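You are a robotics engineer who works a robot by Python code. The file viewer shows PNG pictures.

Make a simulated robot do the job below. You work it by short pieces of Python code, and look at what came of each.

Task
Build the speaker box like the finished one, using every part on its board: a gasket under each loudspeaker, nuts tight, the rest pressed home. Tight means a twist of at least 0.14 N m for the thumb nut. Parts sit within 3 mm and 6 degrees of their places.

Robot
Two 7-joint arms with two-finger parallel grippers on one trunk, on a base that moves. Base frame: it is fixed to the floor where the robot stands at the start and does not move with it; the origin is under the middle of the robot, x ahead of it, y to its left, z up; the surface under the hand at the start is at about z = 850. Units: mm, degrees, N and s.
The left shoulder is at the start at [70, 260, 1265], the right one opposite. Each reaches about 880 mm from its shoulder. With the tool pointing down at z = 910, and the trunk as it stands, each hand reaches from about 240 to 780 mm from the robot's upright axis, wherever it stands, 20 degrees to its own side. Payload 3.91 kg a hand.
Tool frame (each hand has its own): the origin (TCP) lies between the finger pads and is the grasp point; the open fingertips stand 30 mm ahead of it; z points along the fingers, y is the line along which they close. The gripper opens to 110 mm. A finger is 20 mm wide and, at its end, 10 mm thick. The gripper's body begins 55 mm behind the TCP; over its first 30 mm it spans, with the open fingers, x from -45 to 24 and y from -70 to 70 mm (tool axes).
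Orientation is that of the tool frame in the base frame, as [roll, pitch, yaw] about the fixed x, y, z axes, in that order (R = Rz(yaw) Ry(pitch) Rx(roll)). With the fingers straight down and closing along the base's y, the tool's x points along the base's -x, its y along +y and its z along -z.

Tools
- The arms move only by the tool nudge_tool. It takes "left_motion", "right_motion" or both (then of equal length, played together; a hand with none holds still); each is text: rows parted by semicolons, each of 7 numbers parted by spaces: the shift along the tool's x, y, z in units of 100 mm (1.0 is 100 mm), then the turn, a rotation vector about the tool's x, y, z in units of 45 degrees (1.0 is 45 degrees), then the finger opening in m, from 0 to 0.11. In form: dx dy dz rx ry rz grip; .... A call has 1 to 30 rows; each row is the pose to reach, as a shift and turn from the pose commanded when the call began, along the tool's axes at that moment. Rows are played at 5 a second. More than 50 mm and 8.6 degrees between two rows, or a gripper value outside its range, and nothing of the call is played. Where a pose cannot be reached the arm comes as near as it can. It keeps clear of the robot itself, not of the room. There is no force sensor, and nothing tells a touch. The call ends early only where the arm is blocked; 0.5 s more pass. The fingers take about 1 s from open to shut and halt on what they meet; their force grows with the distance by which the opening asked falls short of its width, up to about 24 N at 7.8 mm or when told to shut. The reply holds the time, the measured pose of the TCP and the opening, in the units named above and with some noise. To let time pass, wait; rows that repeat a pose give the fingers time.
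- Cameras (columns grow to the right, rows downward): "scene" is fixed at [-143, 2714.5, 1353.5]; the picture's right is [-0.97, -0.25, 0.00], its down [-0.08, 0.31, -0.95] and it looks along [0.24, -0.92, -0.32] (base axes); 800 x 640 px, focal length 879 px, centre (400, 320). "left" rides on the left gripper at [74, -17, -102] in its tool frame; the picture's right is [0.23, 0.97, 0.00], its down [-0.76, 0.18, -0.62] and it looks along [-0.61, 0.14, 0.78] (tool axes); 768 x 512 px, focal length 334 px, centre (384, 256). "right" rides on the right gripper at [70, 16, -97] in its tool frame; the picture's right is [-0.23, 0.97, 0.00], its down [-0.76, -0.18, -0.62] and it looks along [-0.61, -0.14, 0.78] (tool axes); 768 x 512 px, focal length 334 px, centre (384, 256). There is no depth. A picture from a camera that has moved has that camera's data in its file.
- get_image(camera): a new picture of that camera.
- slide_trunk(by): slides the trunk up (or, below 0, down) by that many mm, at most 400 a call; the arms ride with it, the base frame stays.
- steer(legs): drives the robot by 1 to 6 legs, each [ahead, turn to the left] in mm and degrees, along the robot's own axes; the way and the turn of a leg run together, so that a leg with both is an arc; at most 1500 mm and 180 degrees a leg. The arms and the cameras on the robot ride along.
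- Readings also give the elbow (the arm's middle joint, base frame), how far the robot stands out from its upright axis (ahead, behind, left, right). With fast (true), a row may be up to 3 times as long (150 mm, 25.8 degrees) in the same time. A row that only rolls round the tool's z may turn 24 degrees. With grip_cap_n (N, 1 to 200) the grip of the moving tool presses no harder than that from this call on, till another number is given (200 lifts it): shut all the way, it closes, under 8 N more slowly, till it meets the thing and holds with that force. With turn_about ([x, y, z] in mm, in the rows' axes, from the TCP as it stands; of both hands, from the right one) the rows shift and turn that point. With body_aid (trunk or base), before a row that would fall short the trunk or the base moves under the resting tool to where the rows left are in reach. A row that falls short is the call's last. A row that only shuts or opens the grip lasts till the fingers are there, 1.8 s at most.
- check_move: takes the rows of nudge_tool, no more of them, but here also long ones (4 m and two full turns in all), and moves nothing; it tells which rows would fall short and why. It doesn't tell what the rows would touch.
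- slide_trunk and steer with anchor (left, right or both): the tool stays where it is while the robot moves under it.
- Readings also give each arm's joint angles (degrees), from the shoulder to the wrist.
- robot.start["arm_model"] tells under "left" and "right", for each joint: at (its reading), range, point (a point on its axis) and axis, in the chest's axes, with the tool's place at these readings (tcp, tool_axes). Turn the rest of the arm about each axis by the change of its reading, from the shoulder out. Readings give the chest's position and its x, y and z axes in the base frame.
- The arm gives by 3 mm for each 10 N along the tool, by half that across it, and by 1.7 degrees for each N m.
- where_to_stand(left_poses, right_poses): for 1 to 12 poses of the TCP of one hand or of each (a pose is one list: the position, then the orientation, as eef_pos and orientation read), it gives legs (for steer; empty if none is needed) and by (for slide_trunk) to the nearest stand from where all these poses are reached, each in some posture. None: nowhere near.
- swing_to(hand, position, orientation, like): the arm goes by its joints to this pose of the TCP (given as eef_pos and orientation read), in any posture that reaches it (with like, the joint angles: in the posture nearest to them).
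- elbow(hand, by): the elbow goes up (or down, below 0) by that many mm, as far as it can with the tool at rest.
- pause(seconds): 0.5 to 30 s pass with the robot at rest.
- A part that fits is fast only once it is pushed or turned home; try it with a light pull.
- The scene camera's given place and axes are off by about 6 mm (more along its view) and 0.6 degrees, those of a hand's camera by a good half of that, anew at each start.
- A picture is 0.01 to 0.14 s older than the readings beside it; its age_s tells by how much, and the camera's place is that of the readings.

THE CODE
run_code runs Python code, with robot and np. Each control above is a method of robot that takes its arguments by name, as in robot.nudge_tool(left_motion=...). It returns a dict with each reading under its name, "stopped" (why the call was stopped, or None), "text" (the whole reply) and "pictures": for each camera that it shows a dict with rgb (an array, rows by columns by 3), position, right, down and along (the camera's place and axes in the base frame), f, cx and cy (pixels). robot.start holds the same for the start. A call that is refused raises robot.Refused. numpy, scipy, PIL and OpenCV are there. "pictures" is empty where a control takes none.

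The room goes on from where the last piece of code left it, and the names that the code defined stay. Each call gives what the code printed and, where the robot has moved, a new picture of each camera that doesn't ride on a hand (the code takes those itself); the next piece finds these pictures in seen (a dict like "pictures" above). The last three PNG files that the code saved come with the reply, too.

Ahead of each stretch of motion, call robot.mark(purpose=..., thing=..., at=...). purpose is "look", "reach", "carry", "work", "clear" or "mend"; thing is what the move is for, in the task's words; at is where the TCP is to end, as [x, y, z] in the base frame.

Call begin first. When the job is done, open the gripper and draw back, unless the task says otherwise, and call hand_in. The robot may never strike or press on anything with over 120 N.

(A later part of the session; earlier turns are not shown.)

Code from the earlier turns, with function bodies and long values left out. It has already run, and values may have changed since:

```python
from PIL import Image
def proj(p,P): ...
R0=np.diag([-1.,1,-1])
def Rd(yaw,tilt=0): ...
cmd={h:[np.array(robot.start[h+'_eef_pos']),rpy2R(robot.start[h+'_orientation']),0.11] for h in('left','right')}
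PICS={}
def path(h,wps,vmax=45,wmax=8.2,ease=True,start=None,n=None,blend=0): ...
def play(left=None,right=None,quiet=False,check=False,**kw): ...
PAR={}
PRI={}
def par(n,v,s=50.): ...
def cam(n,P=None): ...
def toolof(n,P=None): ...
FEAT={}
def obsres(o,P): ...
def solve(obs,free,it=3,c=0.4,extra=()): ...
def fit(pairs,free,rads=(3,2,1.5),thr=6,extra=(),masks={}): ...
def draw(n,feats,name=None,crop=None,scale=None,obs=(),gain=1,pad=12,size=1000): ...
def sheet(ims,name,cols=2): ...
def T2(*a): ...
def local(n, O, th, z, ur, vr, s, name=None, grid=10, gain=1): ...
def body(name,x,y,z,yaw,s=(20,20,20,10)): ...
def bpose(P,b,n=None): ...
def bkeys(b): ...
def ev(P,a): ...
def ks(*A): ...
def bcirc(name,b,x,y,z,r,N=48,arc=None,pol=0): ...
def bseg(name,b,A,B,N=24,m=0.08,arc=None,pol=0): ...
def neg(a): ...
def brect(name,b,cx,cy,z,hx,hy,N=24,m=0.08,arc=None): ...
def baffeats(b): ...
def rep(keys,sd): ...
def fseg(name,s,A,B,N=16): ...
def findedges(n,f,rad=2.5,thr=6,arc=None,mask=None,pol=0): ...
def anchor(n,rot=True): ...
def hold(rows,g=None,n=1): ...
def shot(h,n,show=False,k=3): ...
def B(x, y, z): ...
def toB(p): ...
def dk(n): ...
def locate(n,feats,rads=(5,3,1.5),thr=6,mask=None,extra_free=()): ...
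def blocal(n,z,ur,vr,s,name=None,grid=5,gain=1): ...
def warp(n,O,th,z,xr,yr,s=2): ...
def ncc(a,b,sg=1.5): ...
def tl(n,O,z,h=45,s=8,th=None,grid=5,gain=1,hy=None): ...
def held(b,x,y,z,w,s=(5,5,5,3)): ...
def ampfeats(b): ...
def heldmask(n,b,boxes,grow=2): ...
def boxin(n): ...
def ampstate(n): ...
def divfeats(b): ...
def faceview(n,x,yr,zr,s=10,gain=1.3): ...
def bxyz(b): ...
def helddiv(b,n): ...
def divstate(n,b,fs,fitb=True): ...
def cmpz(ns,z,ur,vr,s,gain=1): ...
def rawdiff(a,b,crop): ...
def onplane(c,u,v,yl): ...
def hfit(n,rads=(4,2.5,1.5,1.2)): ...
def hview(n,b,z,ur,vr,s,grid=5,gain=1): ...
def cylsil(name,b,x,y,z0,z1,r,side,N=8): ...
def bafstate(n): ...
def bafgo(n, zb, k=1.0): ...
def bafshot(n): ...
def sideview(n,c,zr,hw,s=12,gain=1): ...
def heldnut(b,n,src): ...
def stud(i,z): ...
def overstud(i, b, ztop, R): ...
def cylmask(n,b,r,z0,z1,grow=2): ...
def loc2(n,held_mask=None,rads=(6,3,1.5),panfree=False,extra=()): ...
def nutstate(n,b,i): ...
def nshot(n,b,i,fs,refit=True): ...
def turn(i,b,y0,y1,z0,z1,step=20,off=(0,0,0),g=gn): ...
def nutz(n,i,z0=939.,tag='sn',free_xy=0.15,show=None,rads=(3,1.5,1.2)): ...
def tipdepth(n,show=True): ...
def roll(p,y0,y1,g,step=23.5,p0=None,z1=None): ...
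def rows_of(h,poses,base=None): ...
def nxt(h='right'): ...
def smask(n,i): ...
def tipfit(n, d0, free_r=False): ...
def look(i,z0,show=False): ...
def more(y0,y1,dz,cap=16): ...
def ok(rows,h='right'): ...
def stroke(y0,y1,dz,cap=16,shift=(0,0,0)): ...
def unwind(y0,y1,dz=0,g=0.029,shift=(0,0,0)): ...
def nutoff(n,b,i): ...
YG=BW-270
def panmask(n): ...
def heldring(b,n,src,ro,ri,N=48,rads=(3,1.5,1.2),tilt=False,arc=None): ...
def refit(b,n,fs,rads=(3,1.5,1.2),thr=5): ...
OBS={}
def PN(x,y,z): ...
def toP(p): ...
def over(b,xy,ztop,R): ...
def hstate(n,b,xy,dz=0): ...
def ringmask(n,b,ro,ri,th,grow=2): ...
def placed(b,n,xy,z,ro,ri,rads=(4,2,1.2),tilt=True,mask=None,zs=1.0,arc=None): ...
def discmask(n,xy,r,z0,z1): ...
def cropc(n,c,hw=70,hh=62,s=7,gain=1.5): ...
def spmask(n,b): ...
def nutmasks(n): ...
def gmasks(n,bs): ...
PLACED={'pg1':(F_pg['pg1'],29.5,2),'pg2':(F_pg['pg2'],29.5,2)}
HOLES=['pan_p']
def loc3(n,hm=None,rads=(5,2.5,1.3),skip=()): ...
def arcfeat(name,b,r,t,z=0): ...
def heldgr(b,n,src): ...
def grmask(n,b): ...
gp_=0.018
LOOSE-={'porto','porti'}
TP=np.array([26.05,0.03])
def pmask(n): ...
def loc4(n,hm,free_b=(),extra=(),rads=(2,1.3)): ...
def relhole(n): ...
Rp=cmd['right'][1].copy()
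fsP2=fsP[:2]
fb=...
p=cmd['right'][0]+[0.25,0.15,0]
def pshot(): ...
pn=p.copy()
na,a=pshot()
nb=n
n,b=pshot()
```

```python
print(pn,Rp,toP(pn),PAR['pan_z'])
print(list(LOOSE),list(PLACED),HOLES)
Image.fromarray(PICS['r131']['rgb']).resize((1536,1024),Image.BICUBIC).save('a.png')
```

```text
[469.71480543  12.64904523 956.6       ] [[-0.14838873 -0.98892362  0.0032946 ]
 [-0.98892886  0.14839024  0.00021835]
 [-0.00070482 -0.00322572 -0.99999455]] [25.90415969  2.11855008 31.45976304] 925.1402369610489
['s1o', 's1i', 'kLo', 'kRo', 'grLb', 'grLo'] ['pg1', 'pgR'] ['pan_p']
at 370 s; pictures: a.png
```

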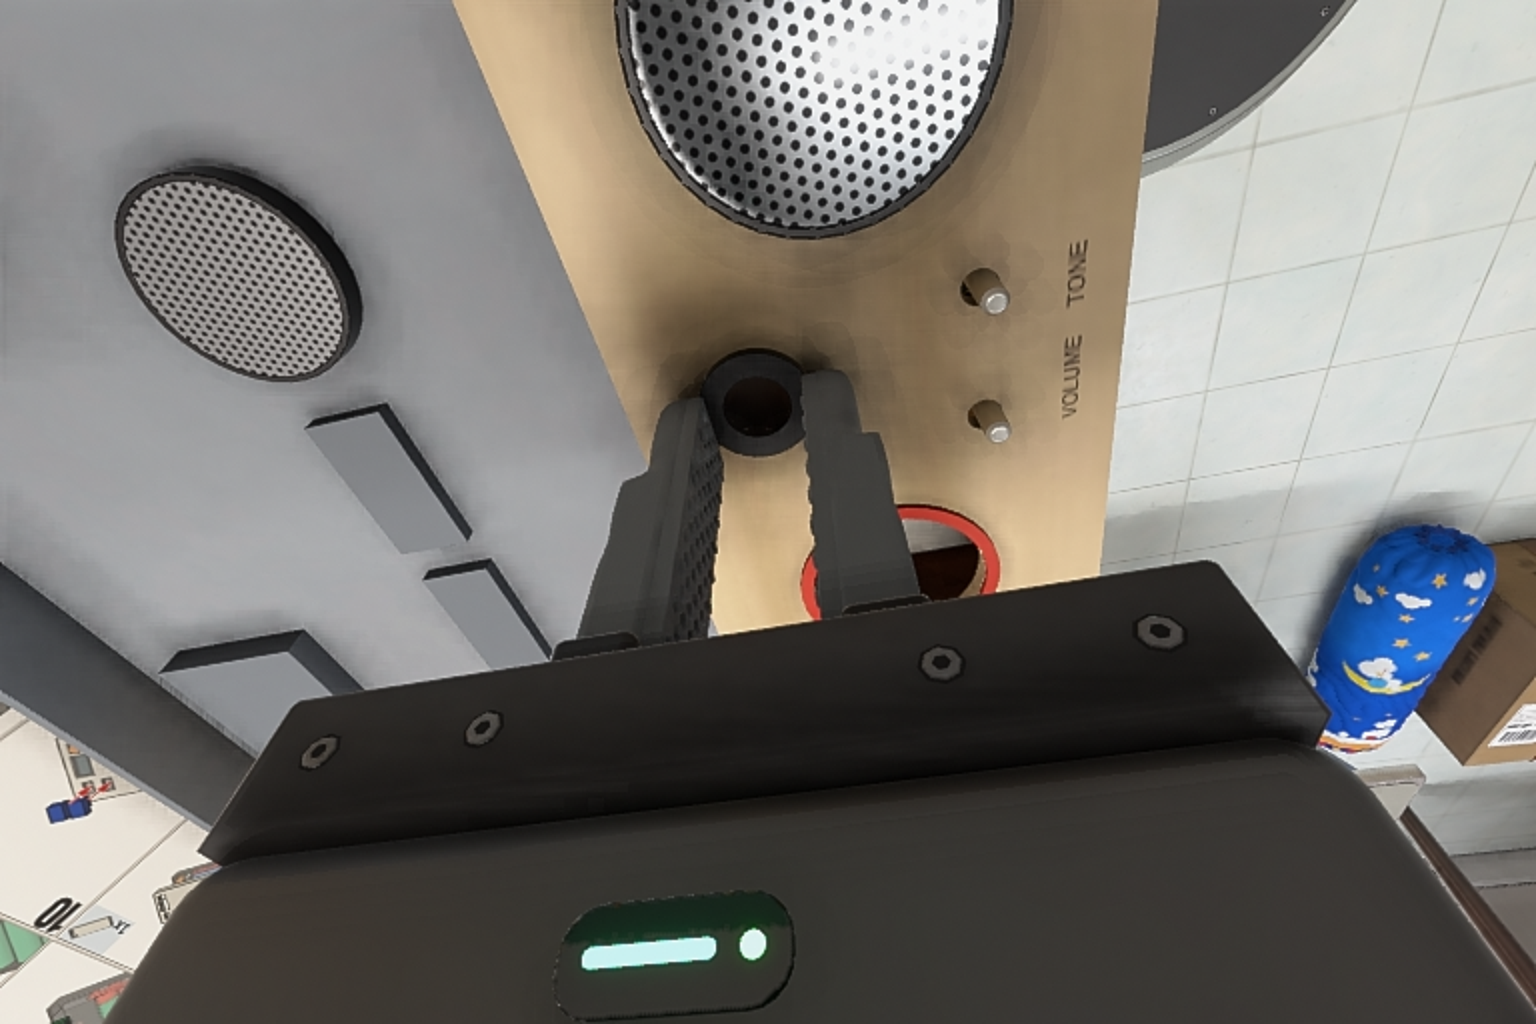

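```python
tp=PN(TP[0],TP[1],952.0)
robot.mark(purpose='work',thing='port tube',at=[float(v) for v in PN(TP[0],TP[1],958.8)])
p1=PN(TP[0],TP[1]-0.3,961.8)
rows=[(p1,Rp,0.017),(p1,Rp,0.017),(PN(TP[0],TP[1]-0.3,958.0),Rp,0.017),(PN(TP[0],TP[1]-0.3,954.5),Rp,0.017),(PN(TP[0],TP[1]-0.3,952.0),Rp,0.017)]
r=play(right=rows,grip_cap_n=200)
n,im=pshot(); im.save('a.png')
Image.fromarray(PICS[n]['rgb']).resize((1536,1024),Image.BICUBIC).save('b.png')
```

```text
right t 370.9 pos [468.8   9.7 957.7] err [-0.7 -0.6  5.7] rot err [ 0.07  0.07 -0.07] yaw 81.4 grip 16.7 q [98.8, 6.1, -112.6, 123.6, -67.1, -4.5, 135.5]
r132 d [-0.7  -0.24  1.22  0.16 -0.08 -0.05] sd [0.03 0.05 0.06] res 0.13 | pan-local [25.73 -1.28] z 959.10 yaw 81.35 tilt [0.27 0.26] | vs cmd [-0.46 -0.95  7.1 ]
  -> [25.74 -1.28] z 959.08 []
   res 0.37 n=16 hp_x -4.41(0.46), hp_y 0.19(0.32), hp_z -31.69(0.85), hp_rx 0.13(0.97), hp_ry 0.13(1.16)
   hp off [-0.36 -5.54] top above panel 2.23 tilt [-0.13 -0.16]
at 371 s; pictures: scene, a.png, b.png
```

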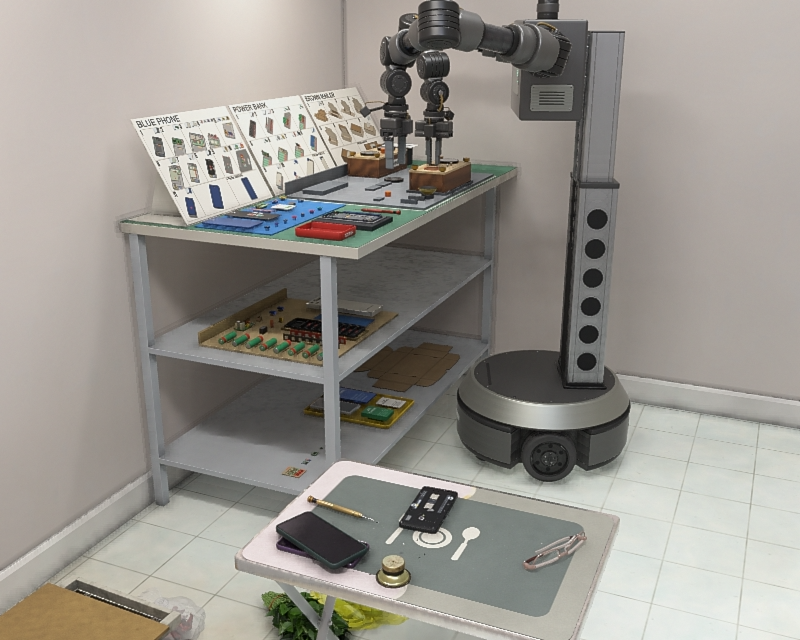

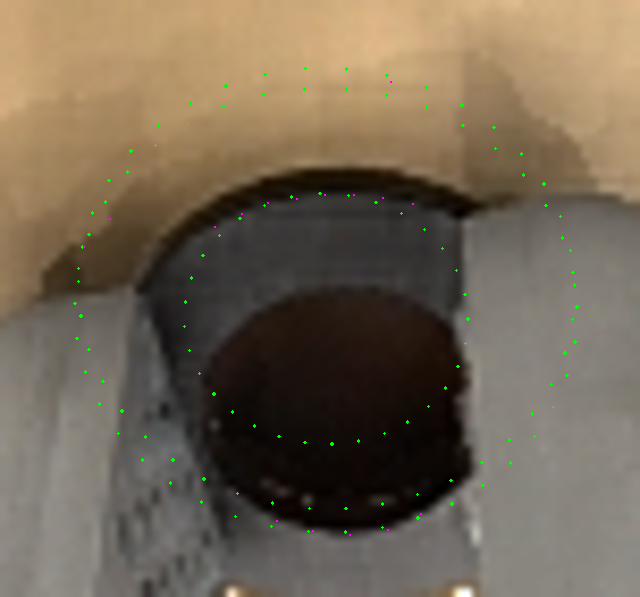

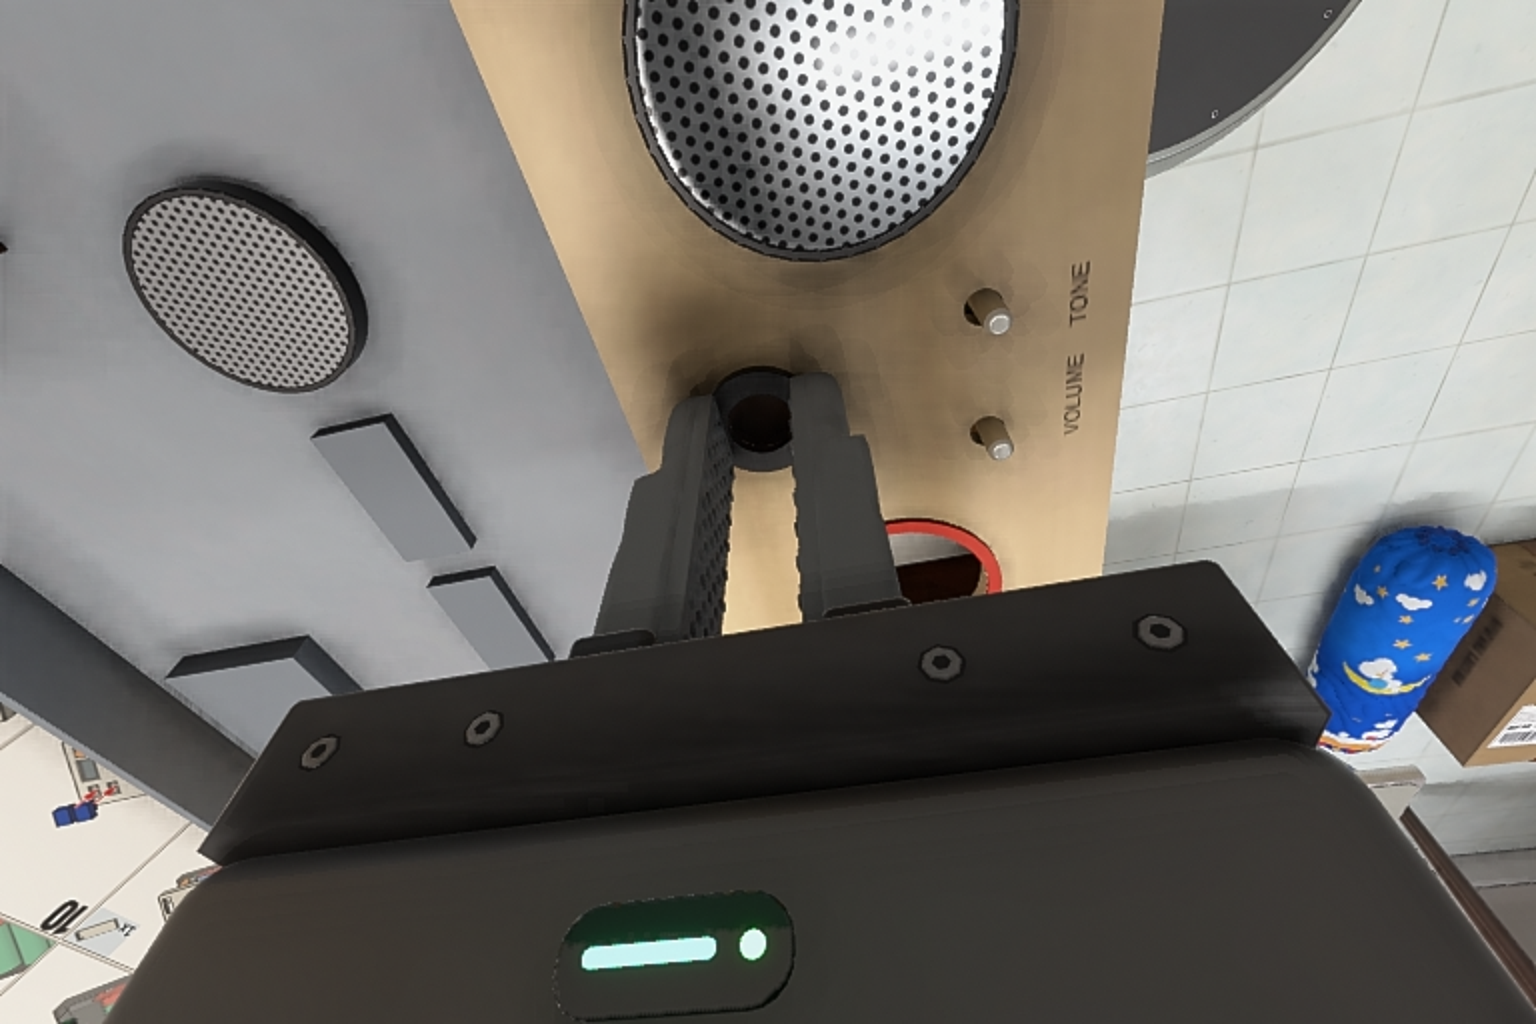

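```python
print(fsP2,fb,PAR['port_r'],[k for k in PAR if k.startswith('port')])
ims=[]
for n_ in ['r130','r131','r132']:
    body('pp',*PN(TP[0],TP[1],PAR['pan_z']+2.7),0)
    fs=[bcirc('ppo','pp',0,0,0,'port_r',64),bcirc('ppi','pp',0,0,0,9.0,48),bcirc('ppb','pp',0,0,-2.7,'port_r',64,'near')]
    ims.append(draw(n_,fs,size=520,pad=8,gain=2.4))
sheet(ims,'a.png',3)
```

```text
['hpo', 'hpi'] hpf 13.935584987831373 ['port_x', 'port_y', 'port_z', 'port_w', 'port_r', 'port_ri']
at 371 s; pictures: a.png
```

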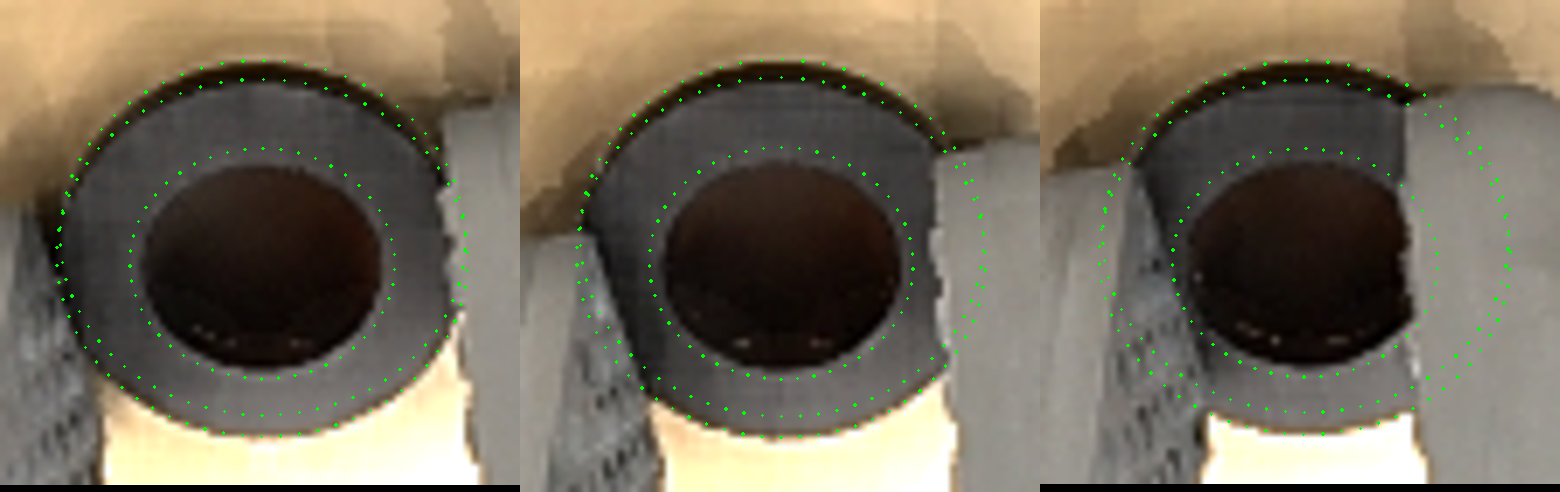

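```python
print([k for k in PAR if k.startswith('k') or k.startswith('f') or k.startswith('sh')])
def views(c,top=4,minz=20):
    L=[]
    for n_,p in PICS.items():
        try:
            cc=cam(n_)
        except Exception as e: continue
        z=(c-cc['position'])@cc['along']
        if z<minz: continue
        uv=proj(cc,np.array([c]))[0]
        if 25<uv[0]<743 and 25<uv[1]<330: L.append((round(float(np.linalg.norm(c-cc['position']))),n_,np.round(uv)))
    return sorted(L,key=lambda x:x[0])[:top]
for b in ['kR','kL']:
    print(b,bxyz(b),views(bxyz(b),8))
```

```text
['k_r', 'kR_x', 'kR_y', 'kR_z', 'kR_w', 'kL_x', 'kL_y', 'kL_z', 'kL_w', 'f_xn', 'f_xf', 'f_dy', 'fin_x', 'fin_y', 'fin_z', 'fin_w', 'fn_z', 'fk_z', 'fg_z', 'fp_z', 'fg_b', 'sh_r', 'sh_R', 'shR_x', 'shR_y', 'shR_z', 'shR_w', 'shL_x', 'shL_y', 'shL_z', 'shL_w']
kR [ 563.88325852 -279.10565652  870.4848193 ] [(181, 'r57', array([711., 121.])), (182, 'r58', array([720., 114.])), (203, 'r4', array([377., 314.])), (240, 'r22', array([514., 233.])), (240, 'r23', array([516., 232.])), (268, 'r3', array([369., 236.])), (301, 'r36', array([ 71., 185.])), (301, 'r38', array([ 72., 186.]))]
kL [562.83975857 204.01904423 871.00705881] [(165, 'l10', array([524., 235.])), (168, 'l9', array([524., 232.])), (206, 'l8', array([496., 187.])), (223, 'r81', array([568., 321.])), (225, 'r80', array([567., 315.])), (244, 'l5', array([336., 146.])), (260, 'r73', array([500., 240.])), (263, 'r71', array([512., 221.]))]
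at 371 s; pictures: none, as the robot has not moved
```

```python
o,R=bpose(PAR,'fin'); print(o,PAR['fin_w'],PAR['fk_z'],PAR['fp_z'])
fk=o+R@[-27.3,0,0]; fk[2]=PAR['fk_z']; V=views(fk,8); print(V)
ims=[cropc(n_,bxyz('kR'),28,28,8,1.4) for n_ in['r57','r4','r22']]+[cropc(n_,bxyz('kL'),28,28,8,1.4) for n_ in['l10','l8','r81']]
sheet(ims,'a.png',3)
sheet([cropc(v[1],fk,50,40,6,1.4) for v in V[:4]],'b.png',2)
```

```text
[ 715.92282706 -218.44905377  925.35408671] -8.541553132097109 14.53361010207035 2.4710078756525538
[(1012, 'r70', array([463.,  49.])), (1018, 'r24', array([459.,  73.])), (1019, 'r25', array([460.,  74.])), (1029, 'r45', array([498.,  37.])), (1029, 'r46', array([498.,  37.])), (1030, 'r16', array([388., 113.])), (1030, 'r17', array([386., 113.])), (1048, 'r14', array([498.,  57.]))]
at 371 s; pictures: a.png, b.png
```

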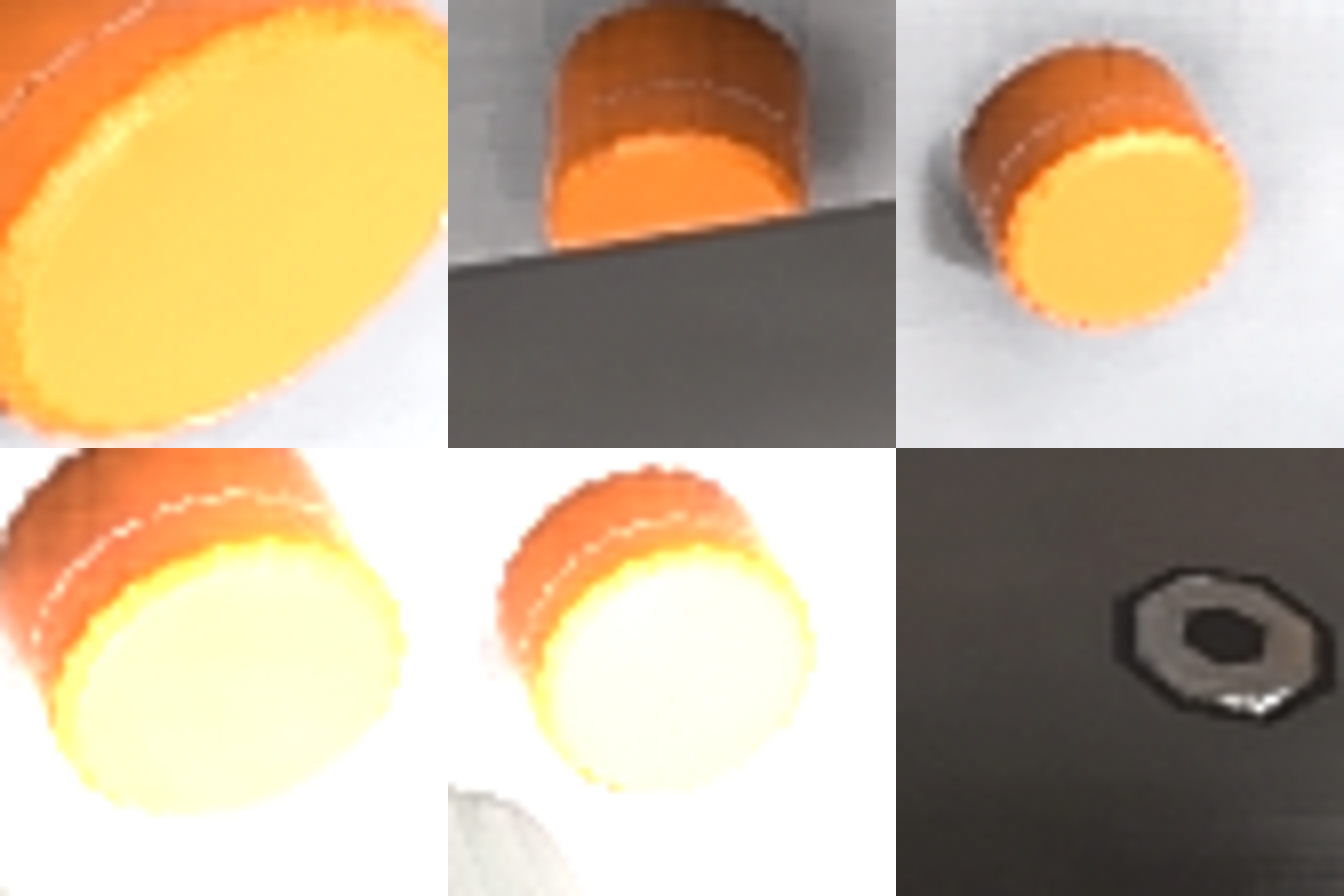

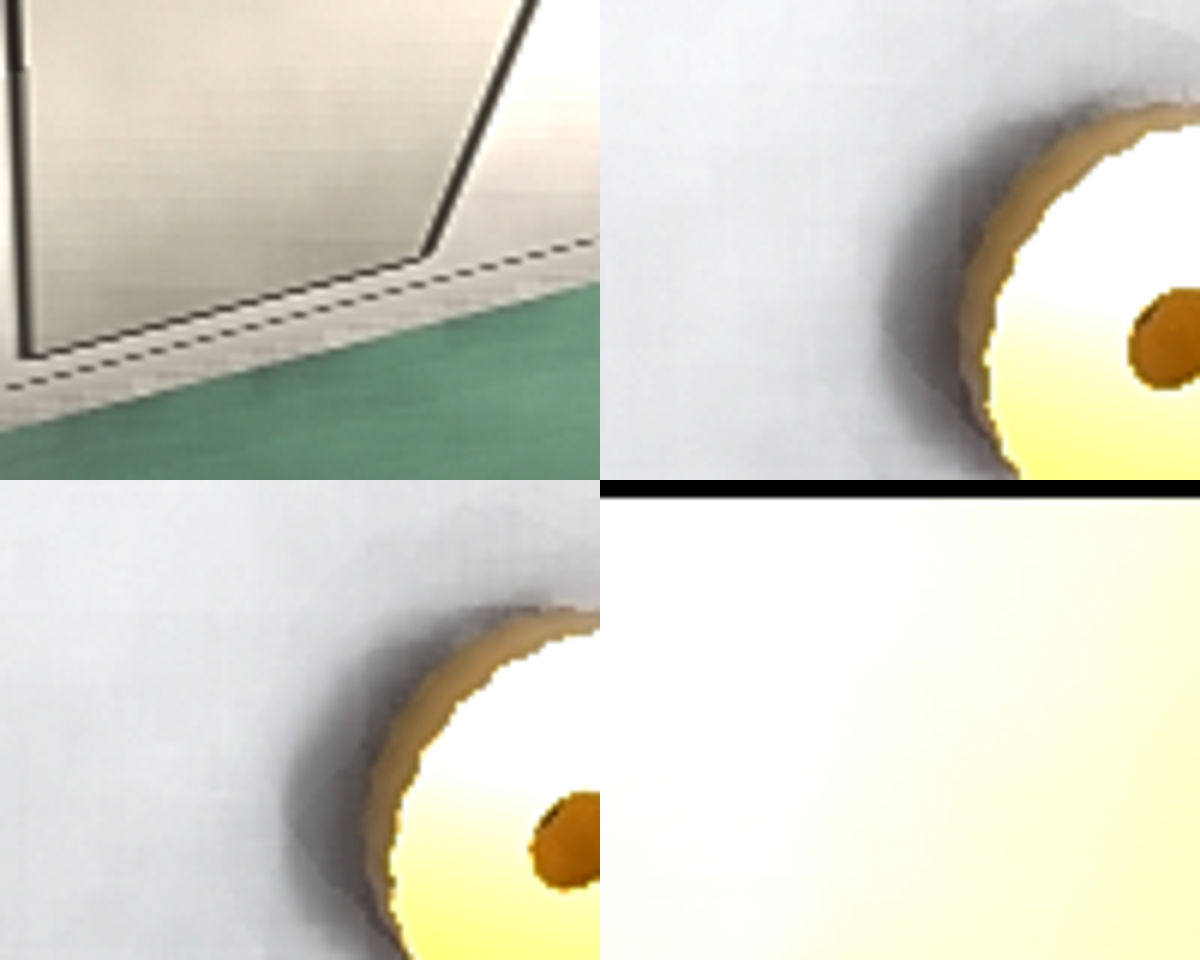

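```python
fk=o+R@[-27.3,0,PAR['fk_z']]; V=views(fk,8); print(V)
sheet([cropc(v[1],fk,50,40,6,1.0) for v in V[:4]],'b.png',2)
Image.fromarray(PICS['r3']['rgb']).resize((1536,1024),Image.BICUBIC).save('a.png')
print(toB(o))
```

```text
[(179, 'r3', array([573., 139.])), (315, 'r59', array([699., 293.])), (339, 'r2', array([532., 232.])), (486, 'r1', array([410., 295.])), (617, 'l1', array([114., 253.])), (676, 'l0', array([129., 296.]))]
[ 303.71757178 -190.3817008   925.35408671]
at 371 s; pictures: b.png, a.png
```

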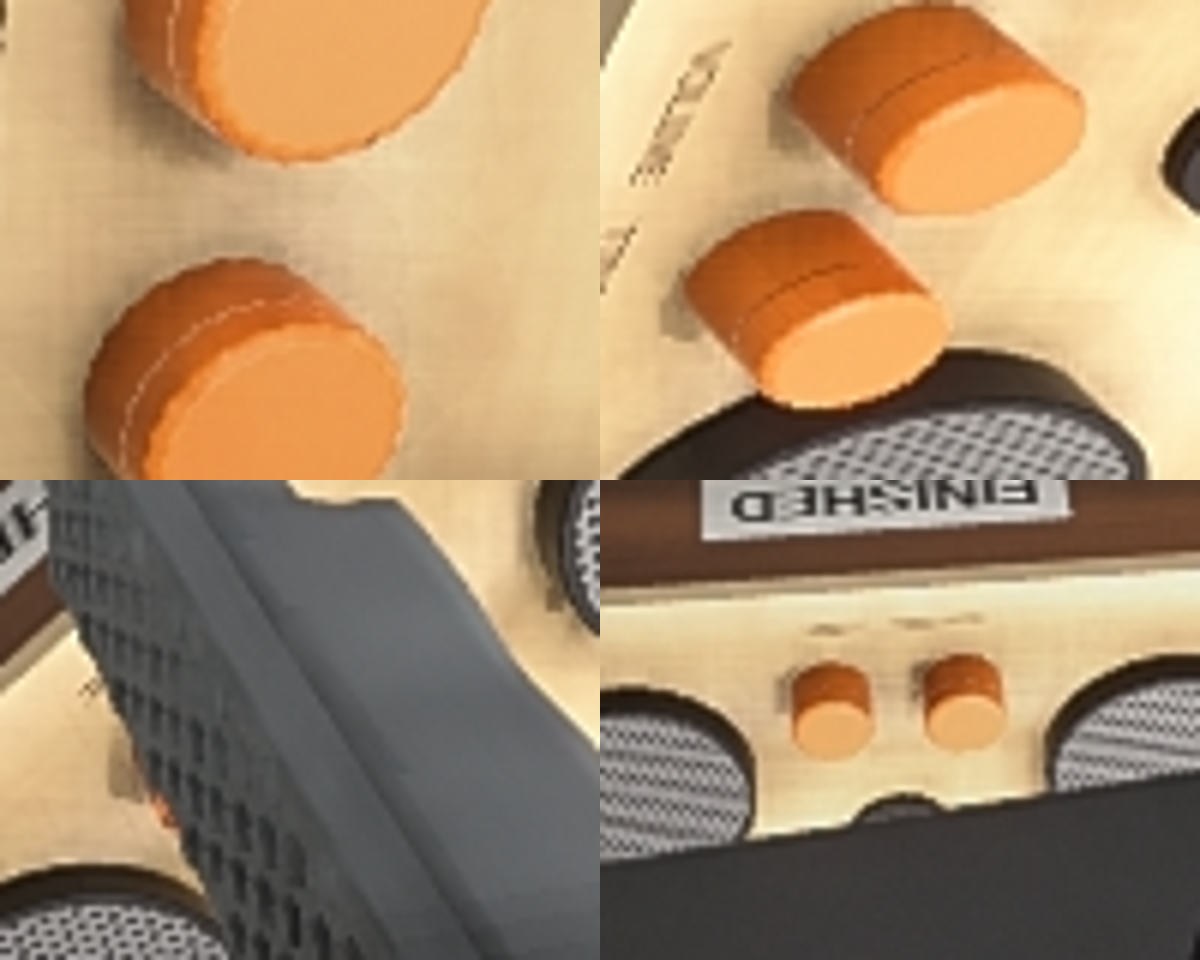

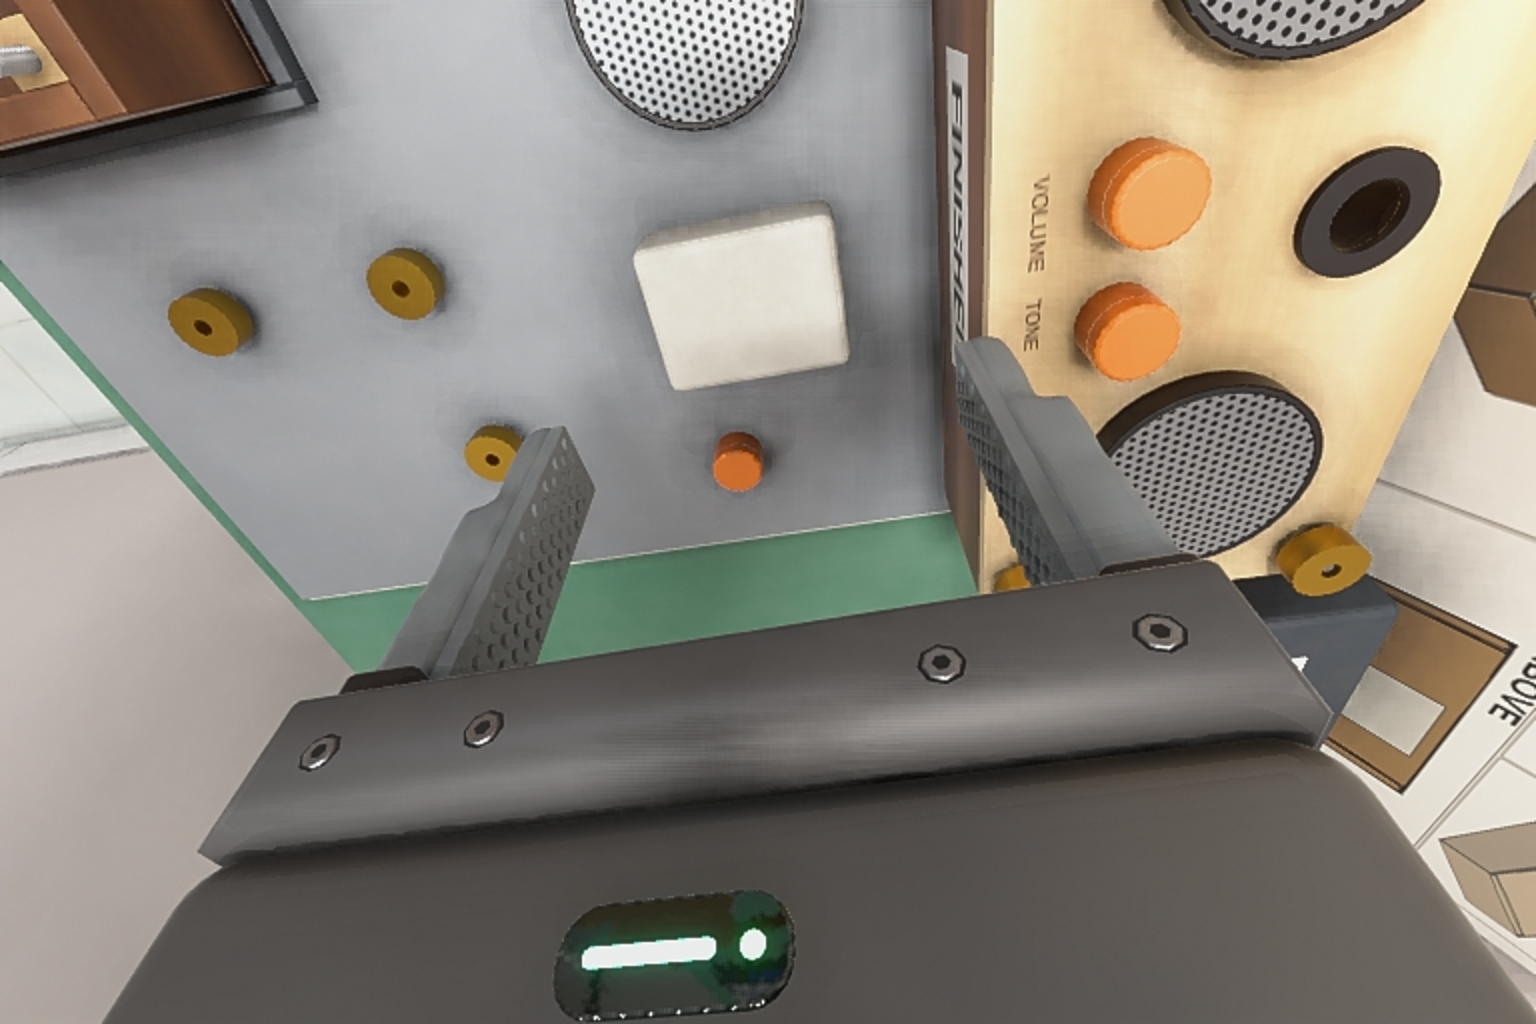

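```python
HOLES.clear() if hasattr(HOLES,'clear') else None
# port as a placed landmark
fsPP=placed('pp','r131',TP,PAR['pan_z']+2.7,'port_r',None,rads=(2,1.2),tilt=False,zs=0.1,arc='far')
k=bxyz('kR'); RG=Rd(YG)
robot.mark(purpose='reach',thing='knob',at=[float(k[0]),float(k[1]),float(k[2]+20)])
p0=cmd['right'][0].copy()
wps=[(np.r_[p0[:2],988],RG,0.02),(np.r_[(p0[:2]*0.55+k[:2]*0.45),990],RG,0.03),(np.r_[k[:2],955],RG,0.038),(np.r_[k[:2],k[2]+43],RG,0.038)]
rows=path('right',wps,vmax=42,blend=0.6); ok(rows)
r=play(right=rows)
n=nxt(); shot('right',n)
Image.fromarray(PICS[n]['rgb']).resize((1536,1024),Image.BICUBIC).save('a.png')
draw(n,['kRo'],'b.png',size=600,pad=20)
```

```text
pp res 0.07 n=12 off [0.03 0.26 2.7 ] sd [0.23 0.11 0.1 ] tilt [0, 0]
right t 373.6 pos [ 564.9 -282.1  913.1] err [ 1.  -3.  -0.4] rot err [ 0.13  0.18 -0.05] yaw 81.5 grip 37.6 q [98.1, 55.2, -124.5, 120.5, -63.4, -9.5, 82.1]
at 374 s; pictures: scene, a.png, b.png
```

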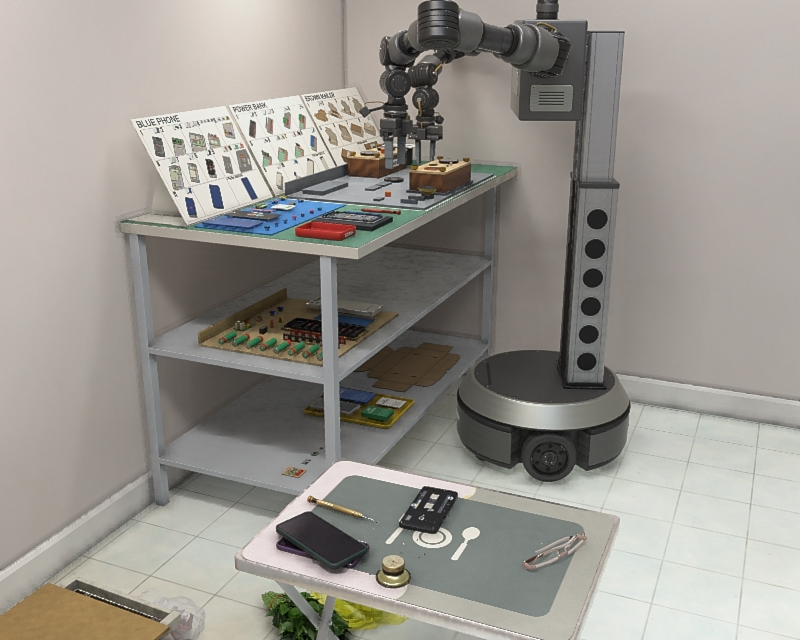

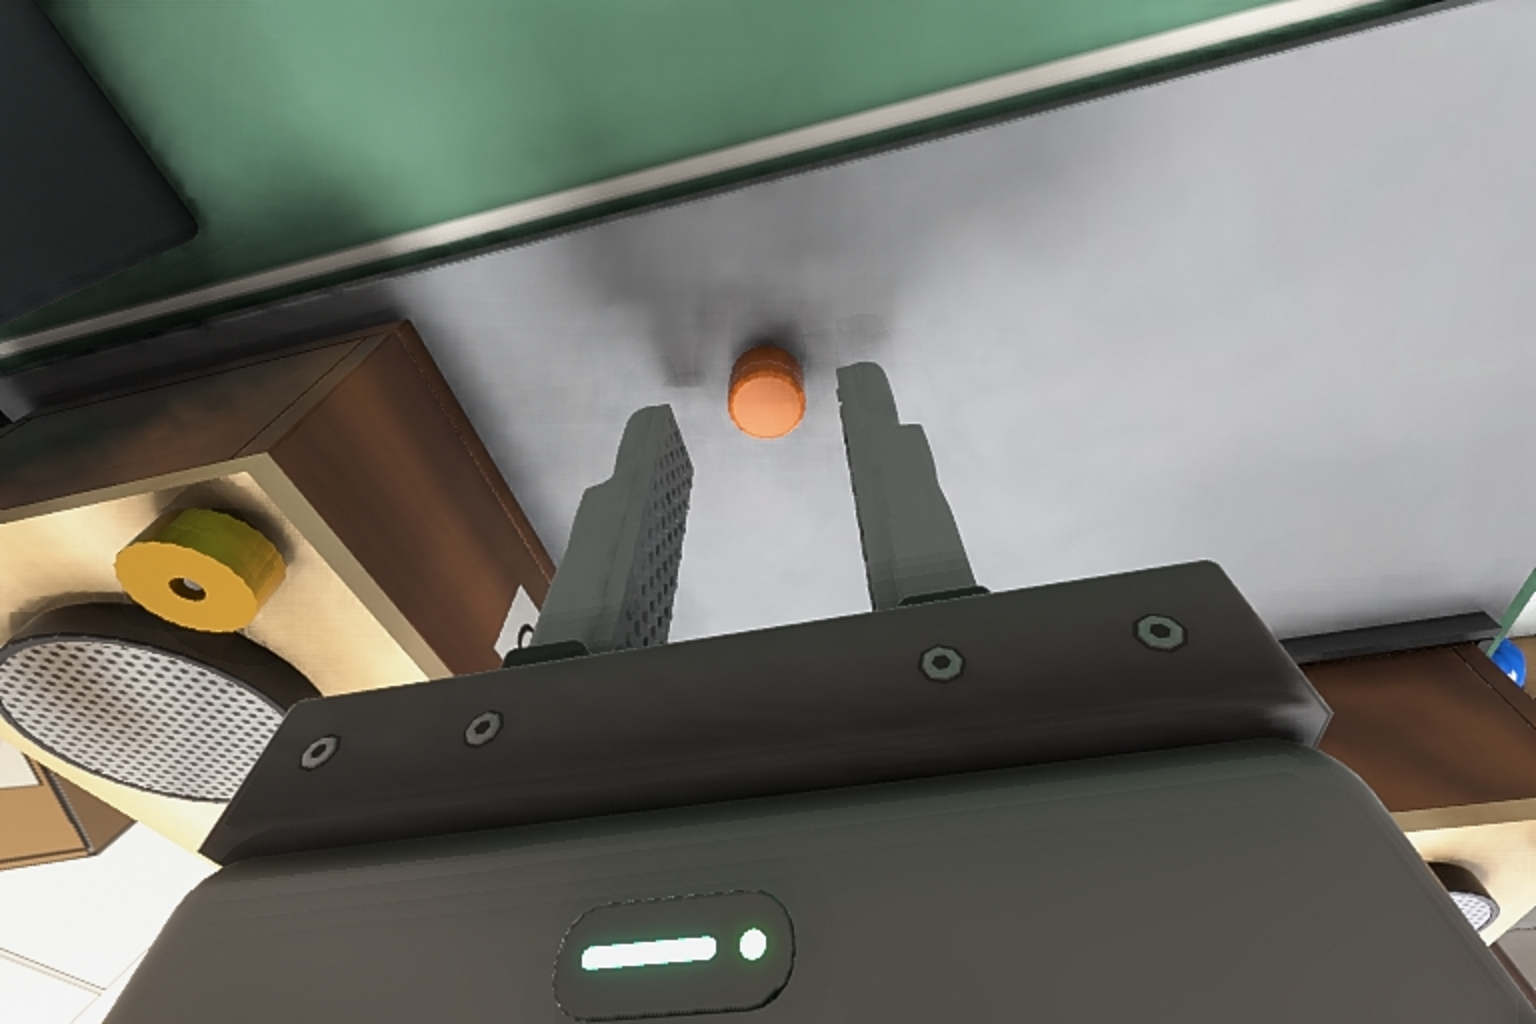

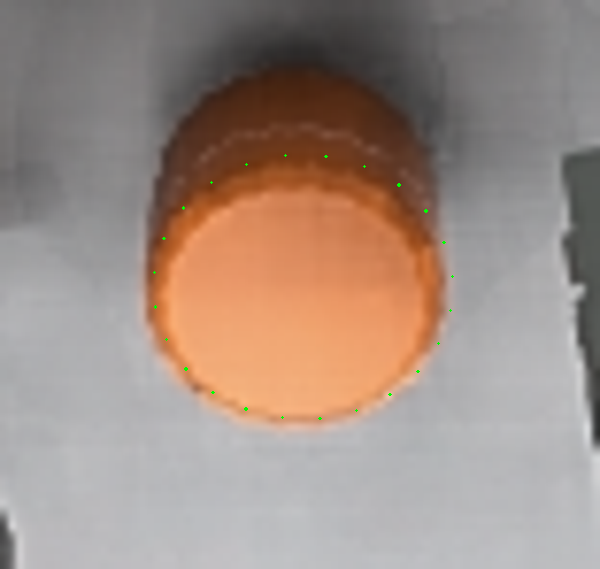

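```python
print([ (k_,round(PAR[k_],2)) for k_ in PAR if 'board' in k_ or k_.startswith('bd') or k_ in('k_r','gr_h','sh_r','sh_R','shR_z','shL_z')], FEAT['kRo']['arc'])
par('k_h',14.0,1.0)
fk_=[bcirc('kRf','kR',0,0,-0.5,'k_r',64,'far'),bcirc('kRb','kR',0,0,'-k_h','k_r',64,'near')]
obs=locate(n,fk_,rads=(3,2,1.3),extra_free=['k_h'])
print(PAR['k_h'])
draw(n,fk_,'b.png',size=700,pad=12,obs=obs)
p,R=toolof(n); print((R@R0).T@(bxyz('kR')-p))
```

```text
[('k_r', np.float64(9.82)), ('gr_h', np.float64(8.49)), ('sh_r', np.float64(2.06)), ('sh_R', 3.0), ('shR_z', np.float64(934.45)), ('shL_z', np.float64(934.43))] far
r133 d [-0.68 -0.24 -0.41 -0.01  0.01  0.  ] sd [0.14 0.28 0.45 0.09 0.09 0.09] res 0.13 | box-local [ 163.04 -275.58  912.71] yaw 89.96 tilt [-0.16  0.04] | vs cmd [ 0.37 -2.94 -0.77]
14.21471678236661
[  2.84530379   0.67754294 -42.23271122]
at 374 s; pictures: b.png
```

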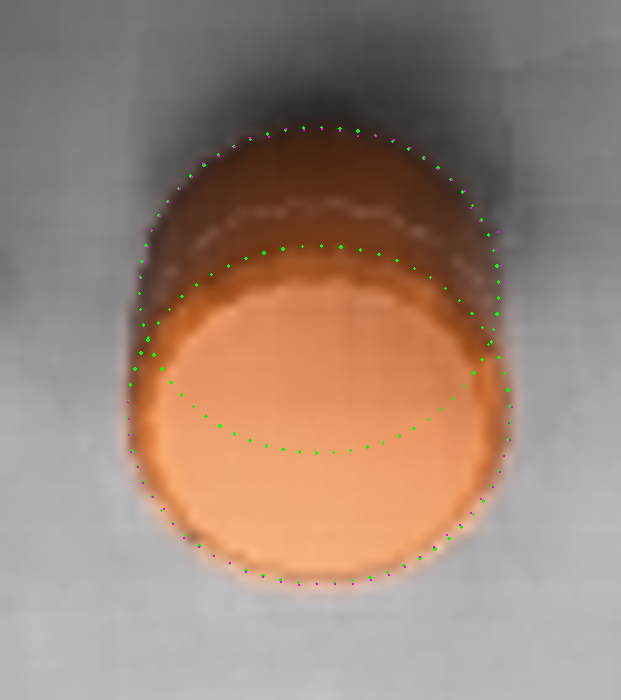

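```python
anchor(n,rot=False)
k=bxyz('kR'); pg=np.r_[k[:2],k[2]+20.6]
rows=path('right',[(pg+[0,0.4,8],RG,0.033),(pg+[0,0.4,0],RG,0.03)],vmax=12)+[(pg+[0,0.4,0],RG,0.008)]
r=play(right=rows)
n=nxt(); shot('right',n)
Image.fromarray(PICS[n]['rgb']).resize((1536,1024),Image.BICUBIC).save('a.png')
draw(n,fk_,'b.png',size=700,pad=14)
```

```text
anchor right [ 0.37 -2.94 -0.77] [ 0.04  0.16 -0.04]
right t 375.5 pos [ 564.1 -277.2  891.7] err [0.2 1.5 0.6] rot err [ 0.03  0.2  -0.05] yaw 81.5 grip 18.7 q [94.5, 53.8, -124.5, 118.6, -61.3, -11.6, 81.5]
at 376 s; pictures: scene, a.png, b.png
```

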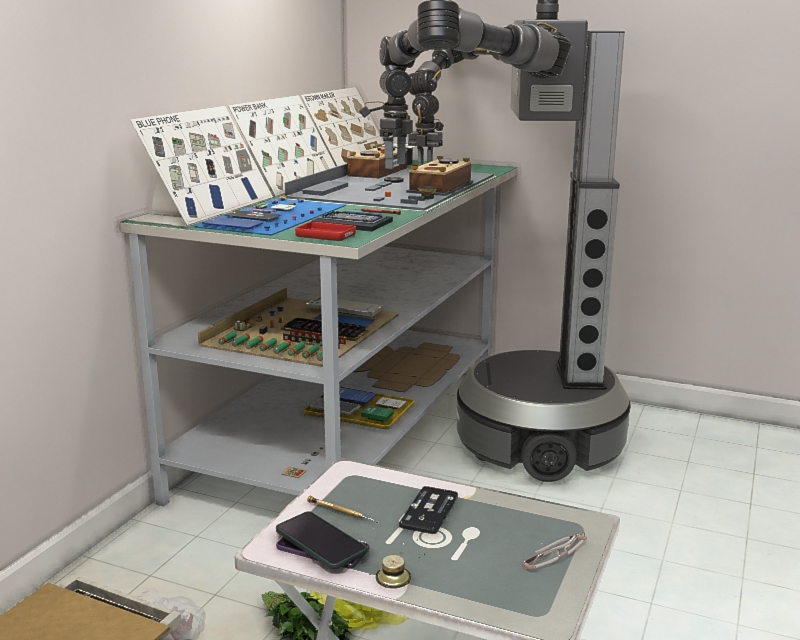

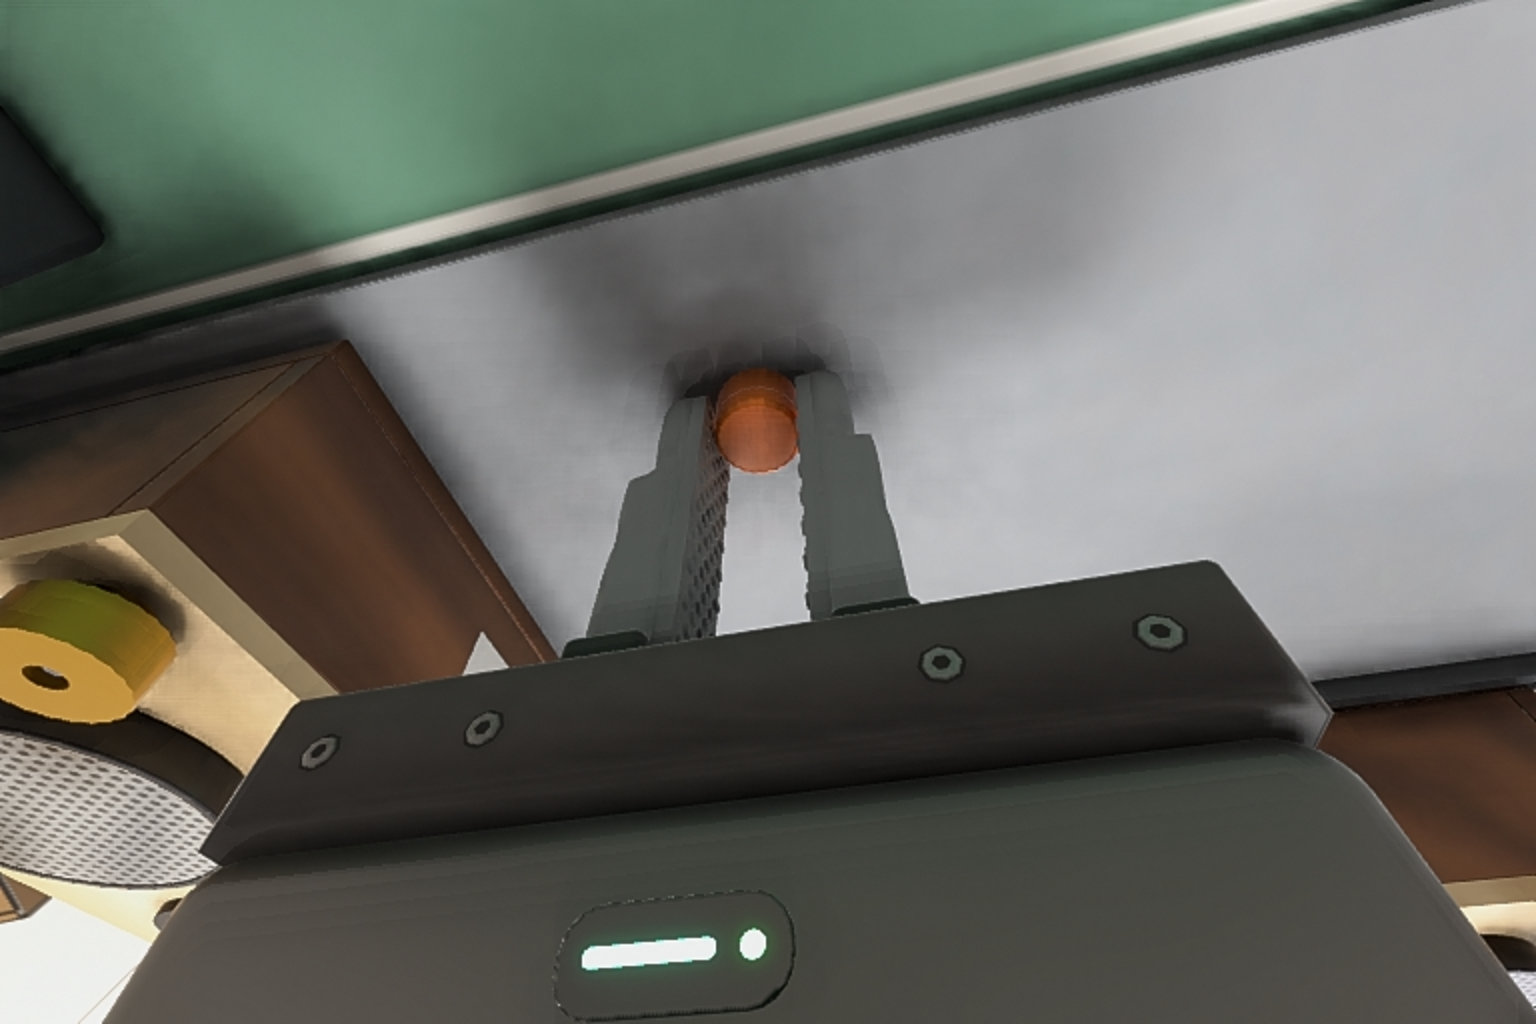

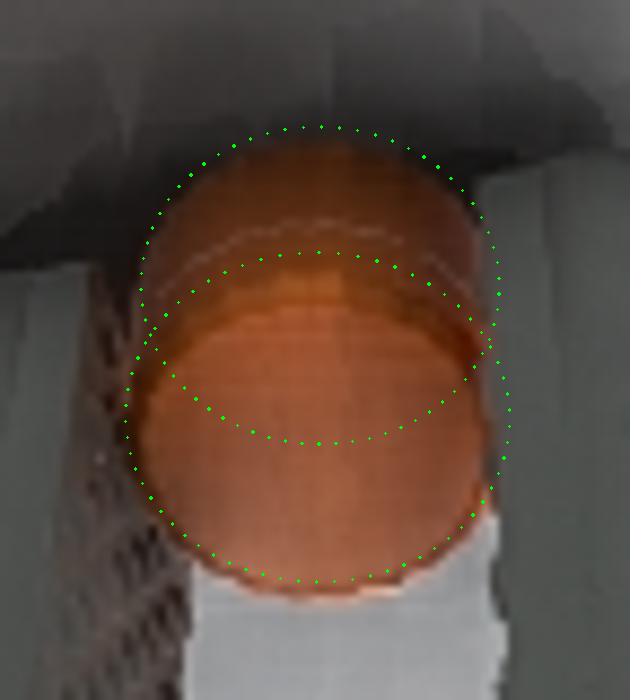

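```python
LOOSE.remove('kRo') if isinstance(LOOSE,list) else LOOSE.discard('kRo')
def heldk(b,n,z,x=0):
    held(b,x,0,z,0,s=(2,0.4,0.4,1)); par(b+'_rx',0,0.5); par(b+'_ry',0,1)
    return [bcirc(b+'f',b,0,0,-0.5,'k_r',64,'far'),bcirc(b+'b',b,0,0,'-k_h','k_r',64,'near')]
def kmask(n,b): return cylmask(n,b,10.2,-14.4,0)
print(toolof(n)[0], PAR['kR_z']-toolof(n)[0][2])
fsK=heldk('hk',n,-20.8,-1); refit('hk',n,fsK,rads=(2.5,1.5,1.2),thr=3)
draw(n,fsK,'b.png',size=700,pad=14,obs=OBS[n],gain=1.6)
print(toP(bxyz('shR')),toP(bxyz('shL')),FEAT['shRt']['keys'])
```

```text
[ 564.4139164  -276.77160285  891.5745541 ] -21.089734792223908
   res 0.13 n=31 hk_x -1.65(0.29), hk_y -0.20(0.18), hk_z -20.73(0.36), hk_rx -0.04(0.49), hk_ry 0.10(0.94)
[-27.36255124 -15.89190731   9.30653365] [-27.20409748  15.94401367   9.28505709] ['shR_x', 'shR_y', 'shR_z', 'shR_w', 'sh_r']
at 376 s; pictures: b.png
```

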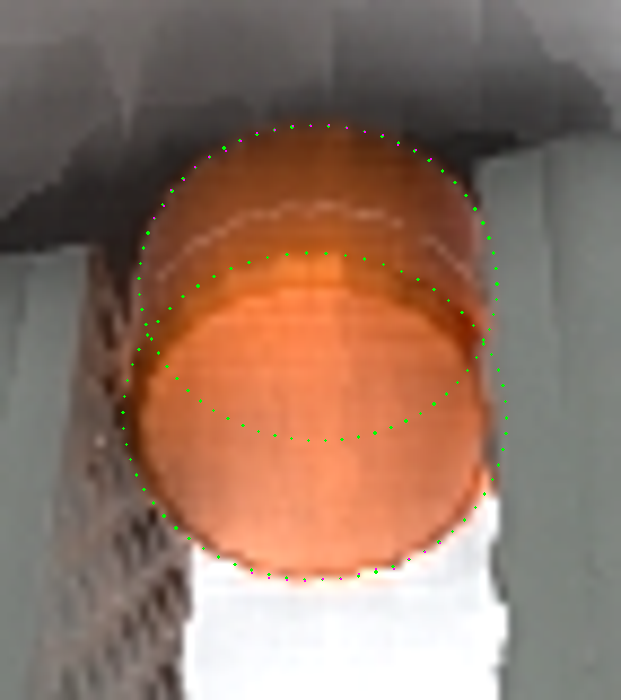

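```python
SR=toP(bxyz('shR'))[:2]; SL=toP(bxyz('shL'))[:2]; zP=PAR['pan_z']
robot.mark(purpose='carry',thing='knob',at=[float(v) for v in over('hk',SR,zP+14.5,RG)])
p0=cmd['right'][0].copy(); ph=over('hk',SR,zP+9.3+14.2+24,RG)
wps=[(np.r_[p0[:2],935],RG,0.008),(np.r_[p0[:2]*0.7+ph[:2]*0.3,1000],RG,0.008),(np.r_[p0[:2]*0.1+ph[:2]*0.9,1003],RG,0.008),(ph,RG,0.008)]
rows=path('right',wps,vmax=40,blend=0.6); ok(rows); r=play(right=rows)
def kshot(h='right',b='hk',S=None,extra=('shRt','shLt'),name=None):
    n=name or nxt(); shot(h,n); loc4(n,kmask(n,b),extra=list(extra)); refit(b,n,[b+'f',b+'b'],rads=(2,1.3),thr=3); e=hstate(n,b,SR if S is None else S,-14.2)
    return n,e,draw(n,[b+'f',b+'b']+list(extra),obs=OBS[n],size=700,pad=14,gain=1.3)
n,e,im=kshot(); im.save('b.png'); Image.fromarray(PICS[n]['rgb']).resize((1536,1024),Image.BICUBIC).save('a.png')
```

```text
right t 378.4 pos [414.    6.8 994.1] err [-0.4  2.2  0.7] rot err [ 0.03  0.2  -0.05] yaw 81.5 grip 18.7 q [102.9, 1.4, -107.9, 134.6, -68.3, -2.5, 151.1]
r135 d [-0.91  0.69 -0.09  0.03 -0.14 -0.11] sd [0.05 0.06 0.09] res 0.10 | pan-local [-28.87 -12.14] z 993.55 yaw 81.41 tilt [-0.02  0.02] | vs cmd [-0.96  2.27  0.18]
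  -> [-28.86 -12.14] z 993.55 []
   res 0.12 n=31 hk_x -1.58(0.26), hk_y -0.14(0.14), hk_z -20.69(0.33), hk_rx -0.01(0.49), hk_ry 0.12(0.92)
   hk off [-1.37  2.15] top above panel 47.71 tilt [0.02 0.1 ]
at 378 s; pictures: scene, b.png, a.png
```

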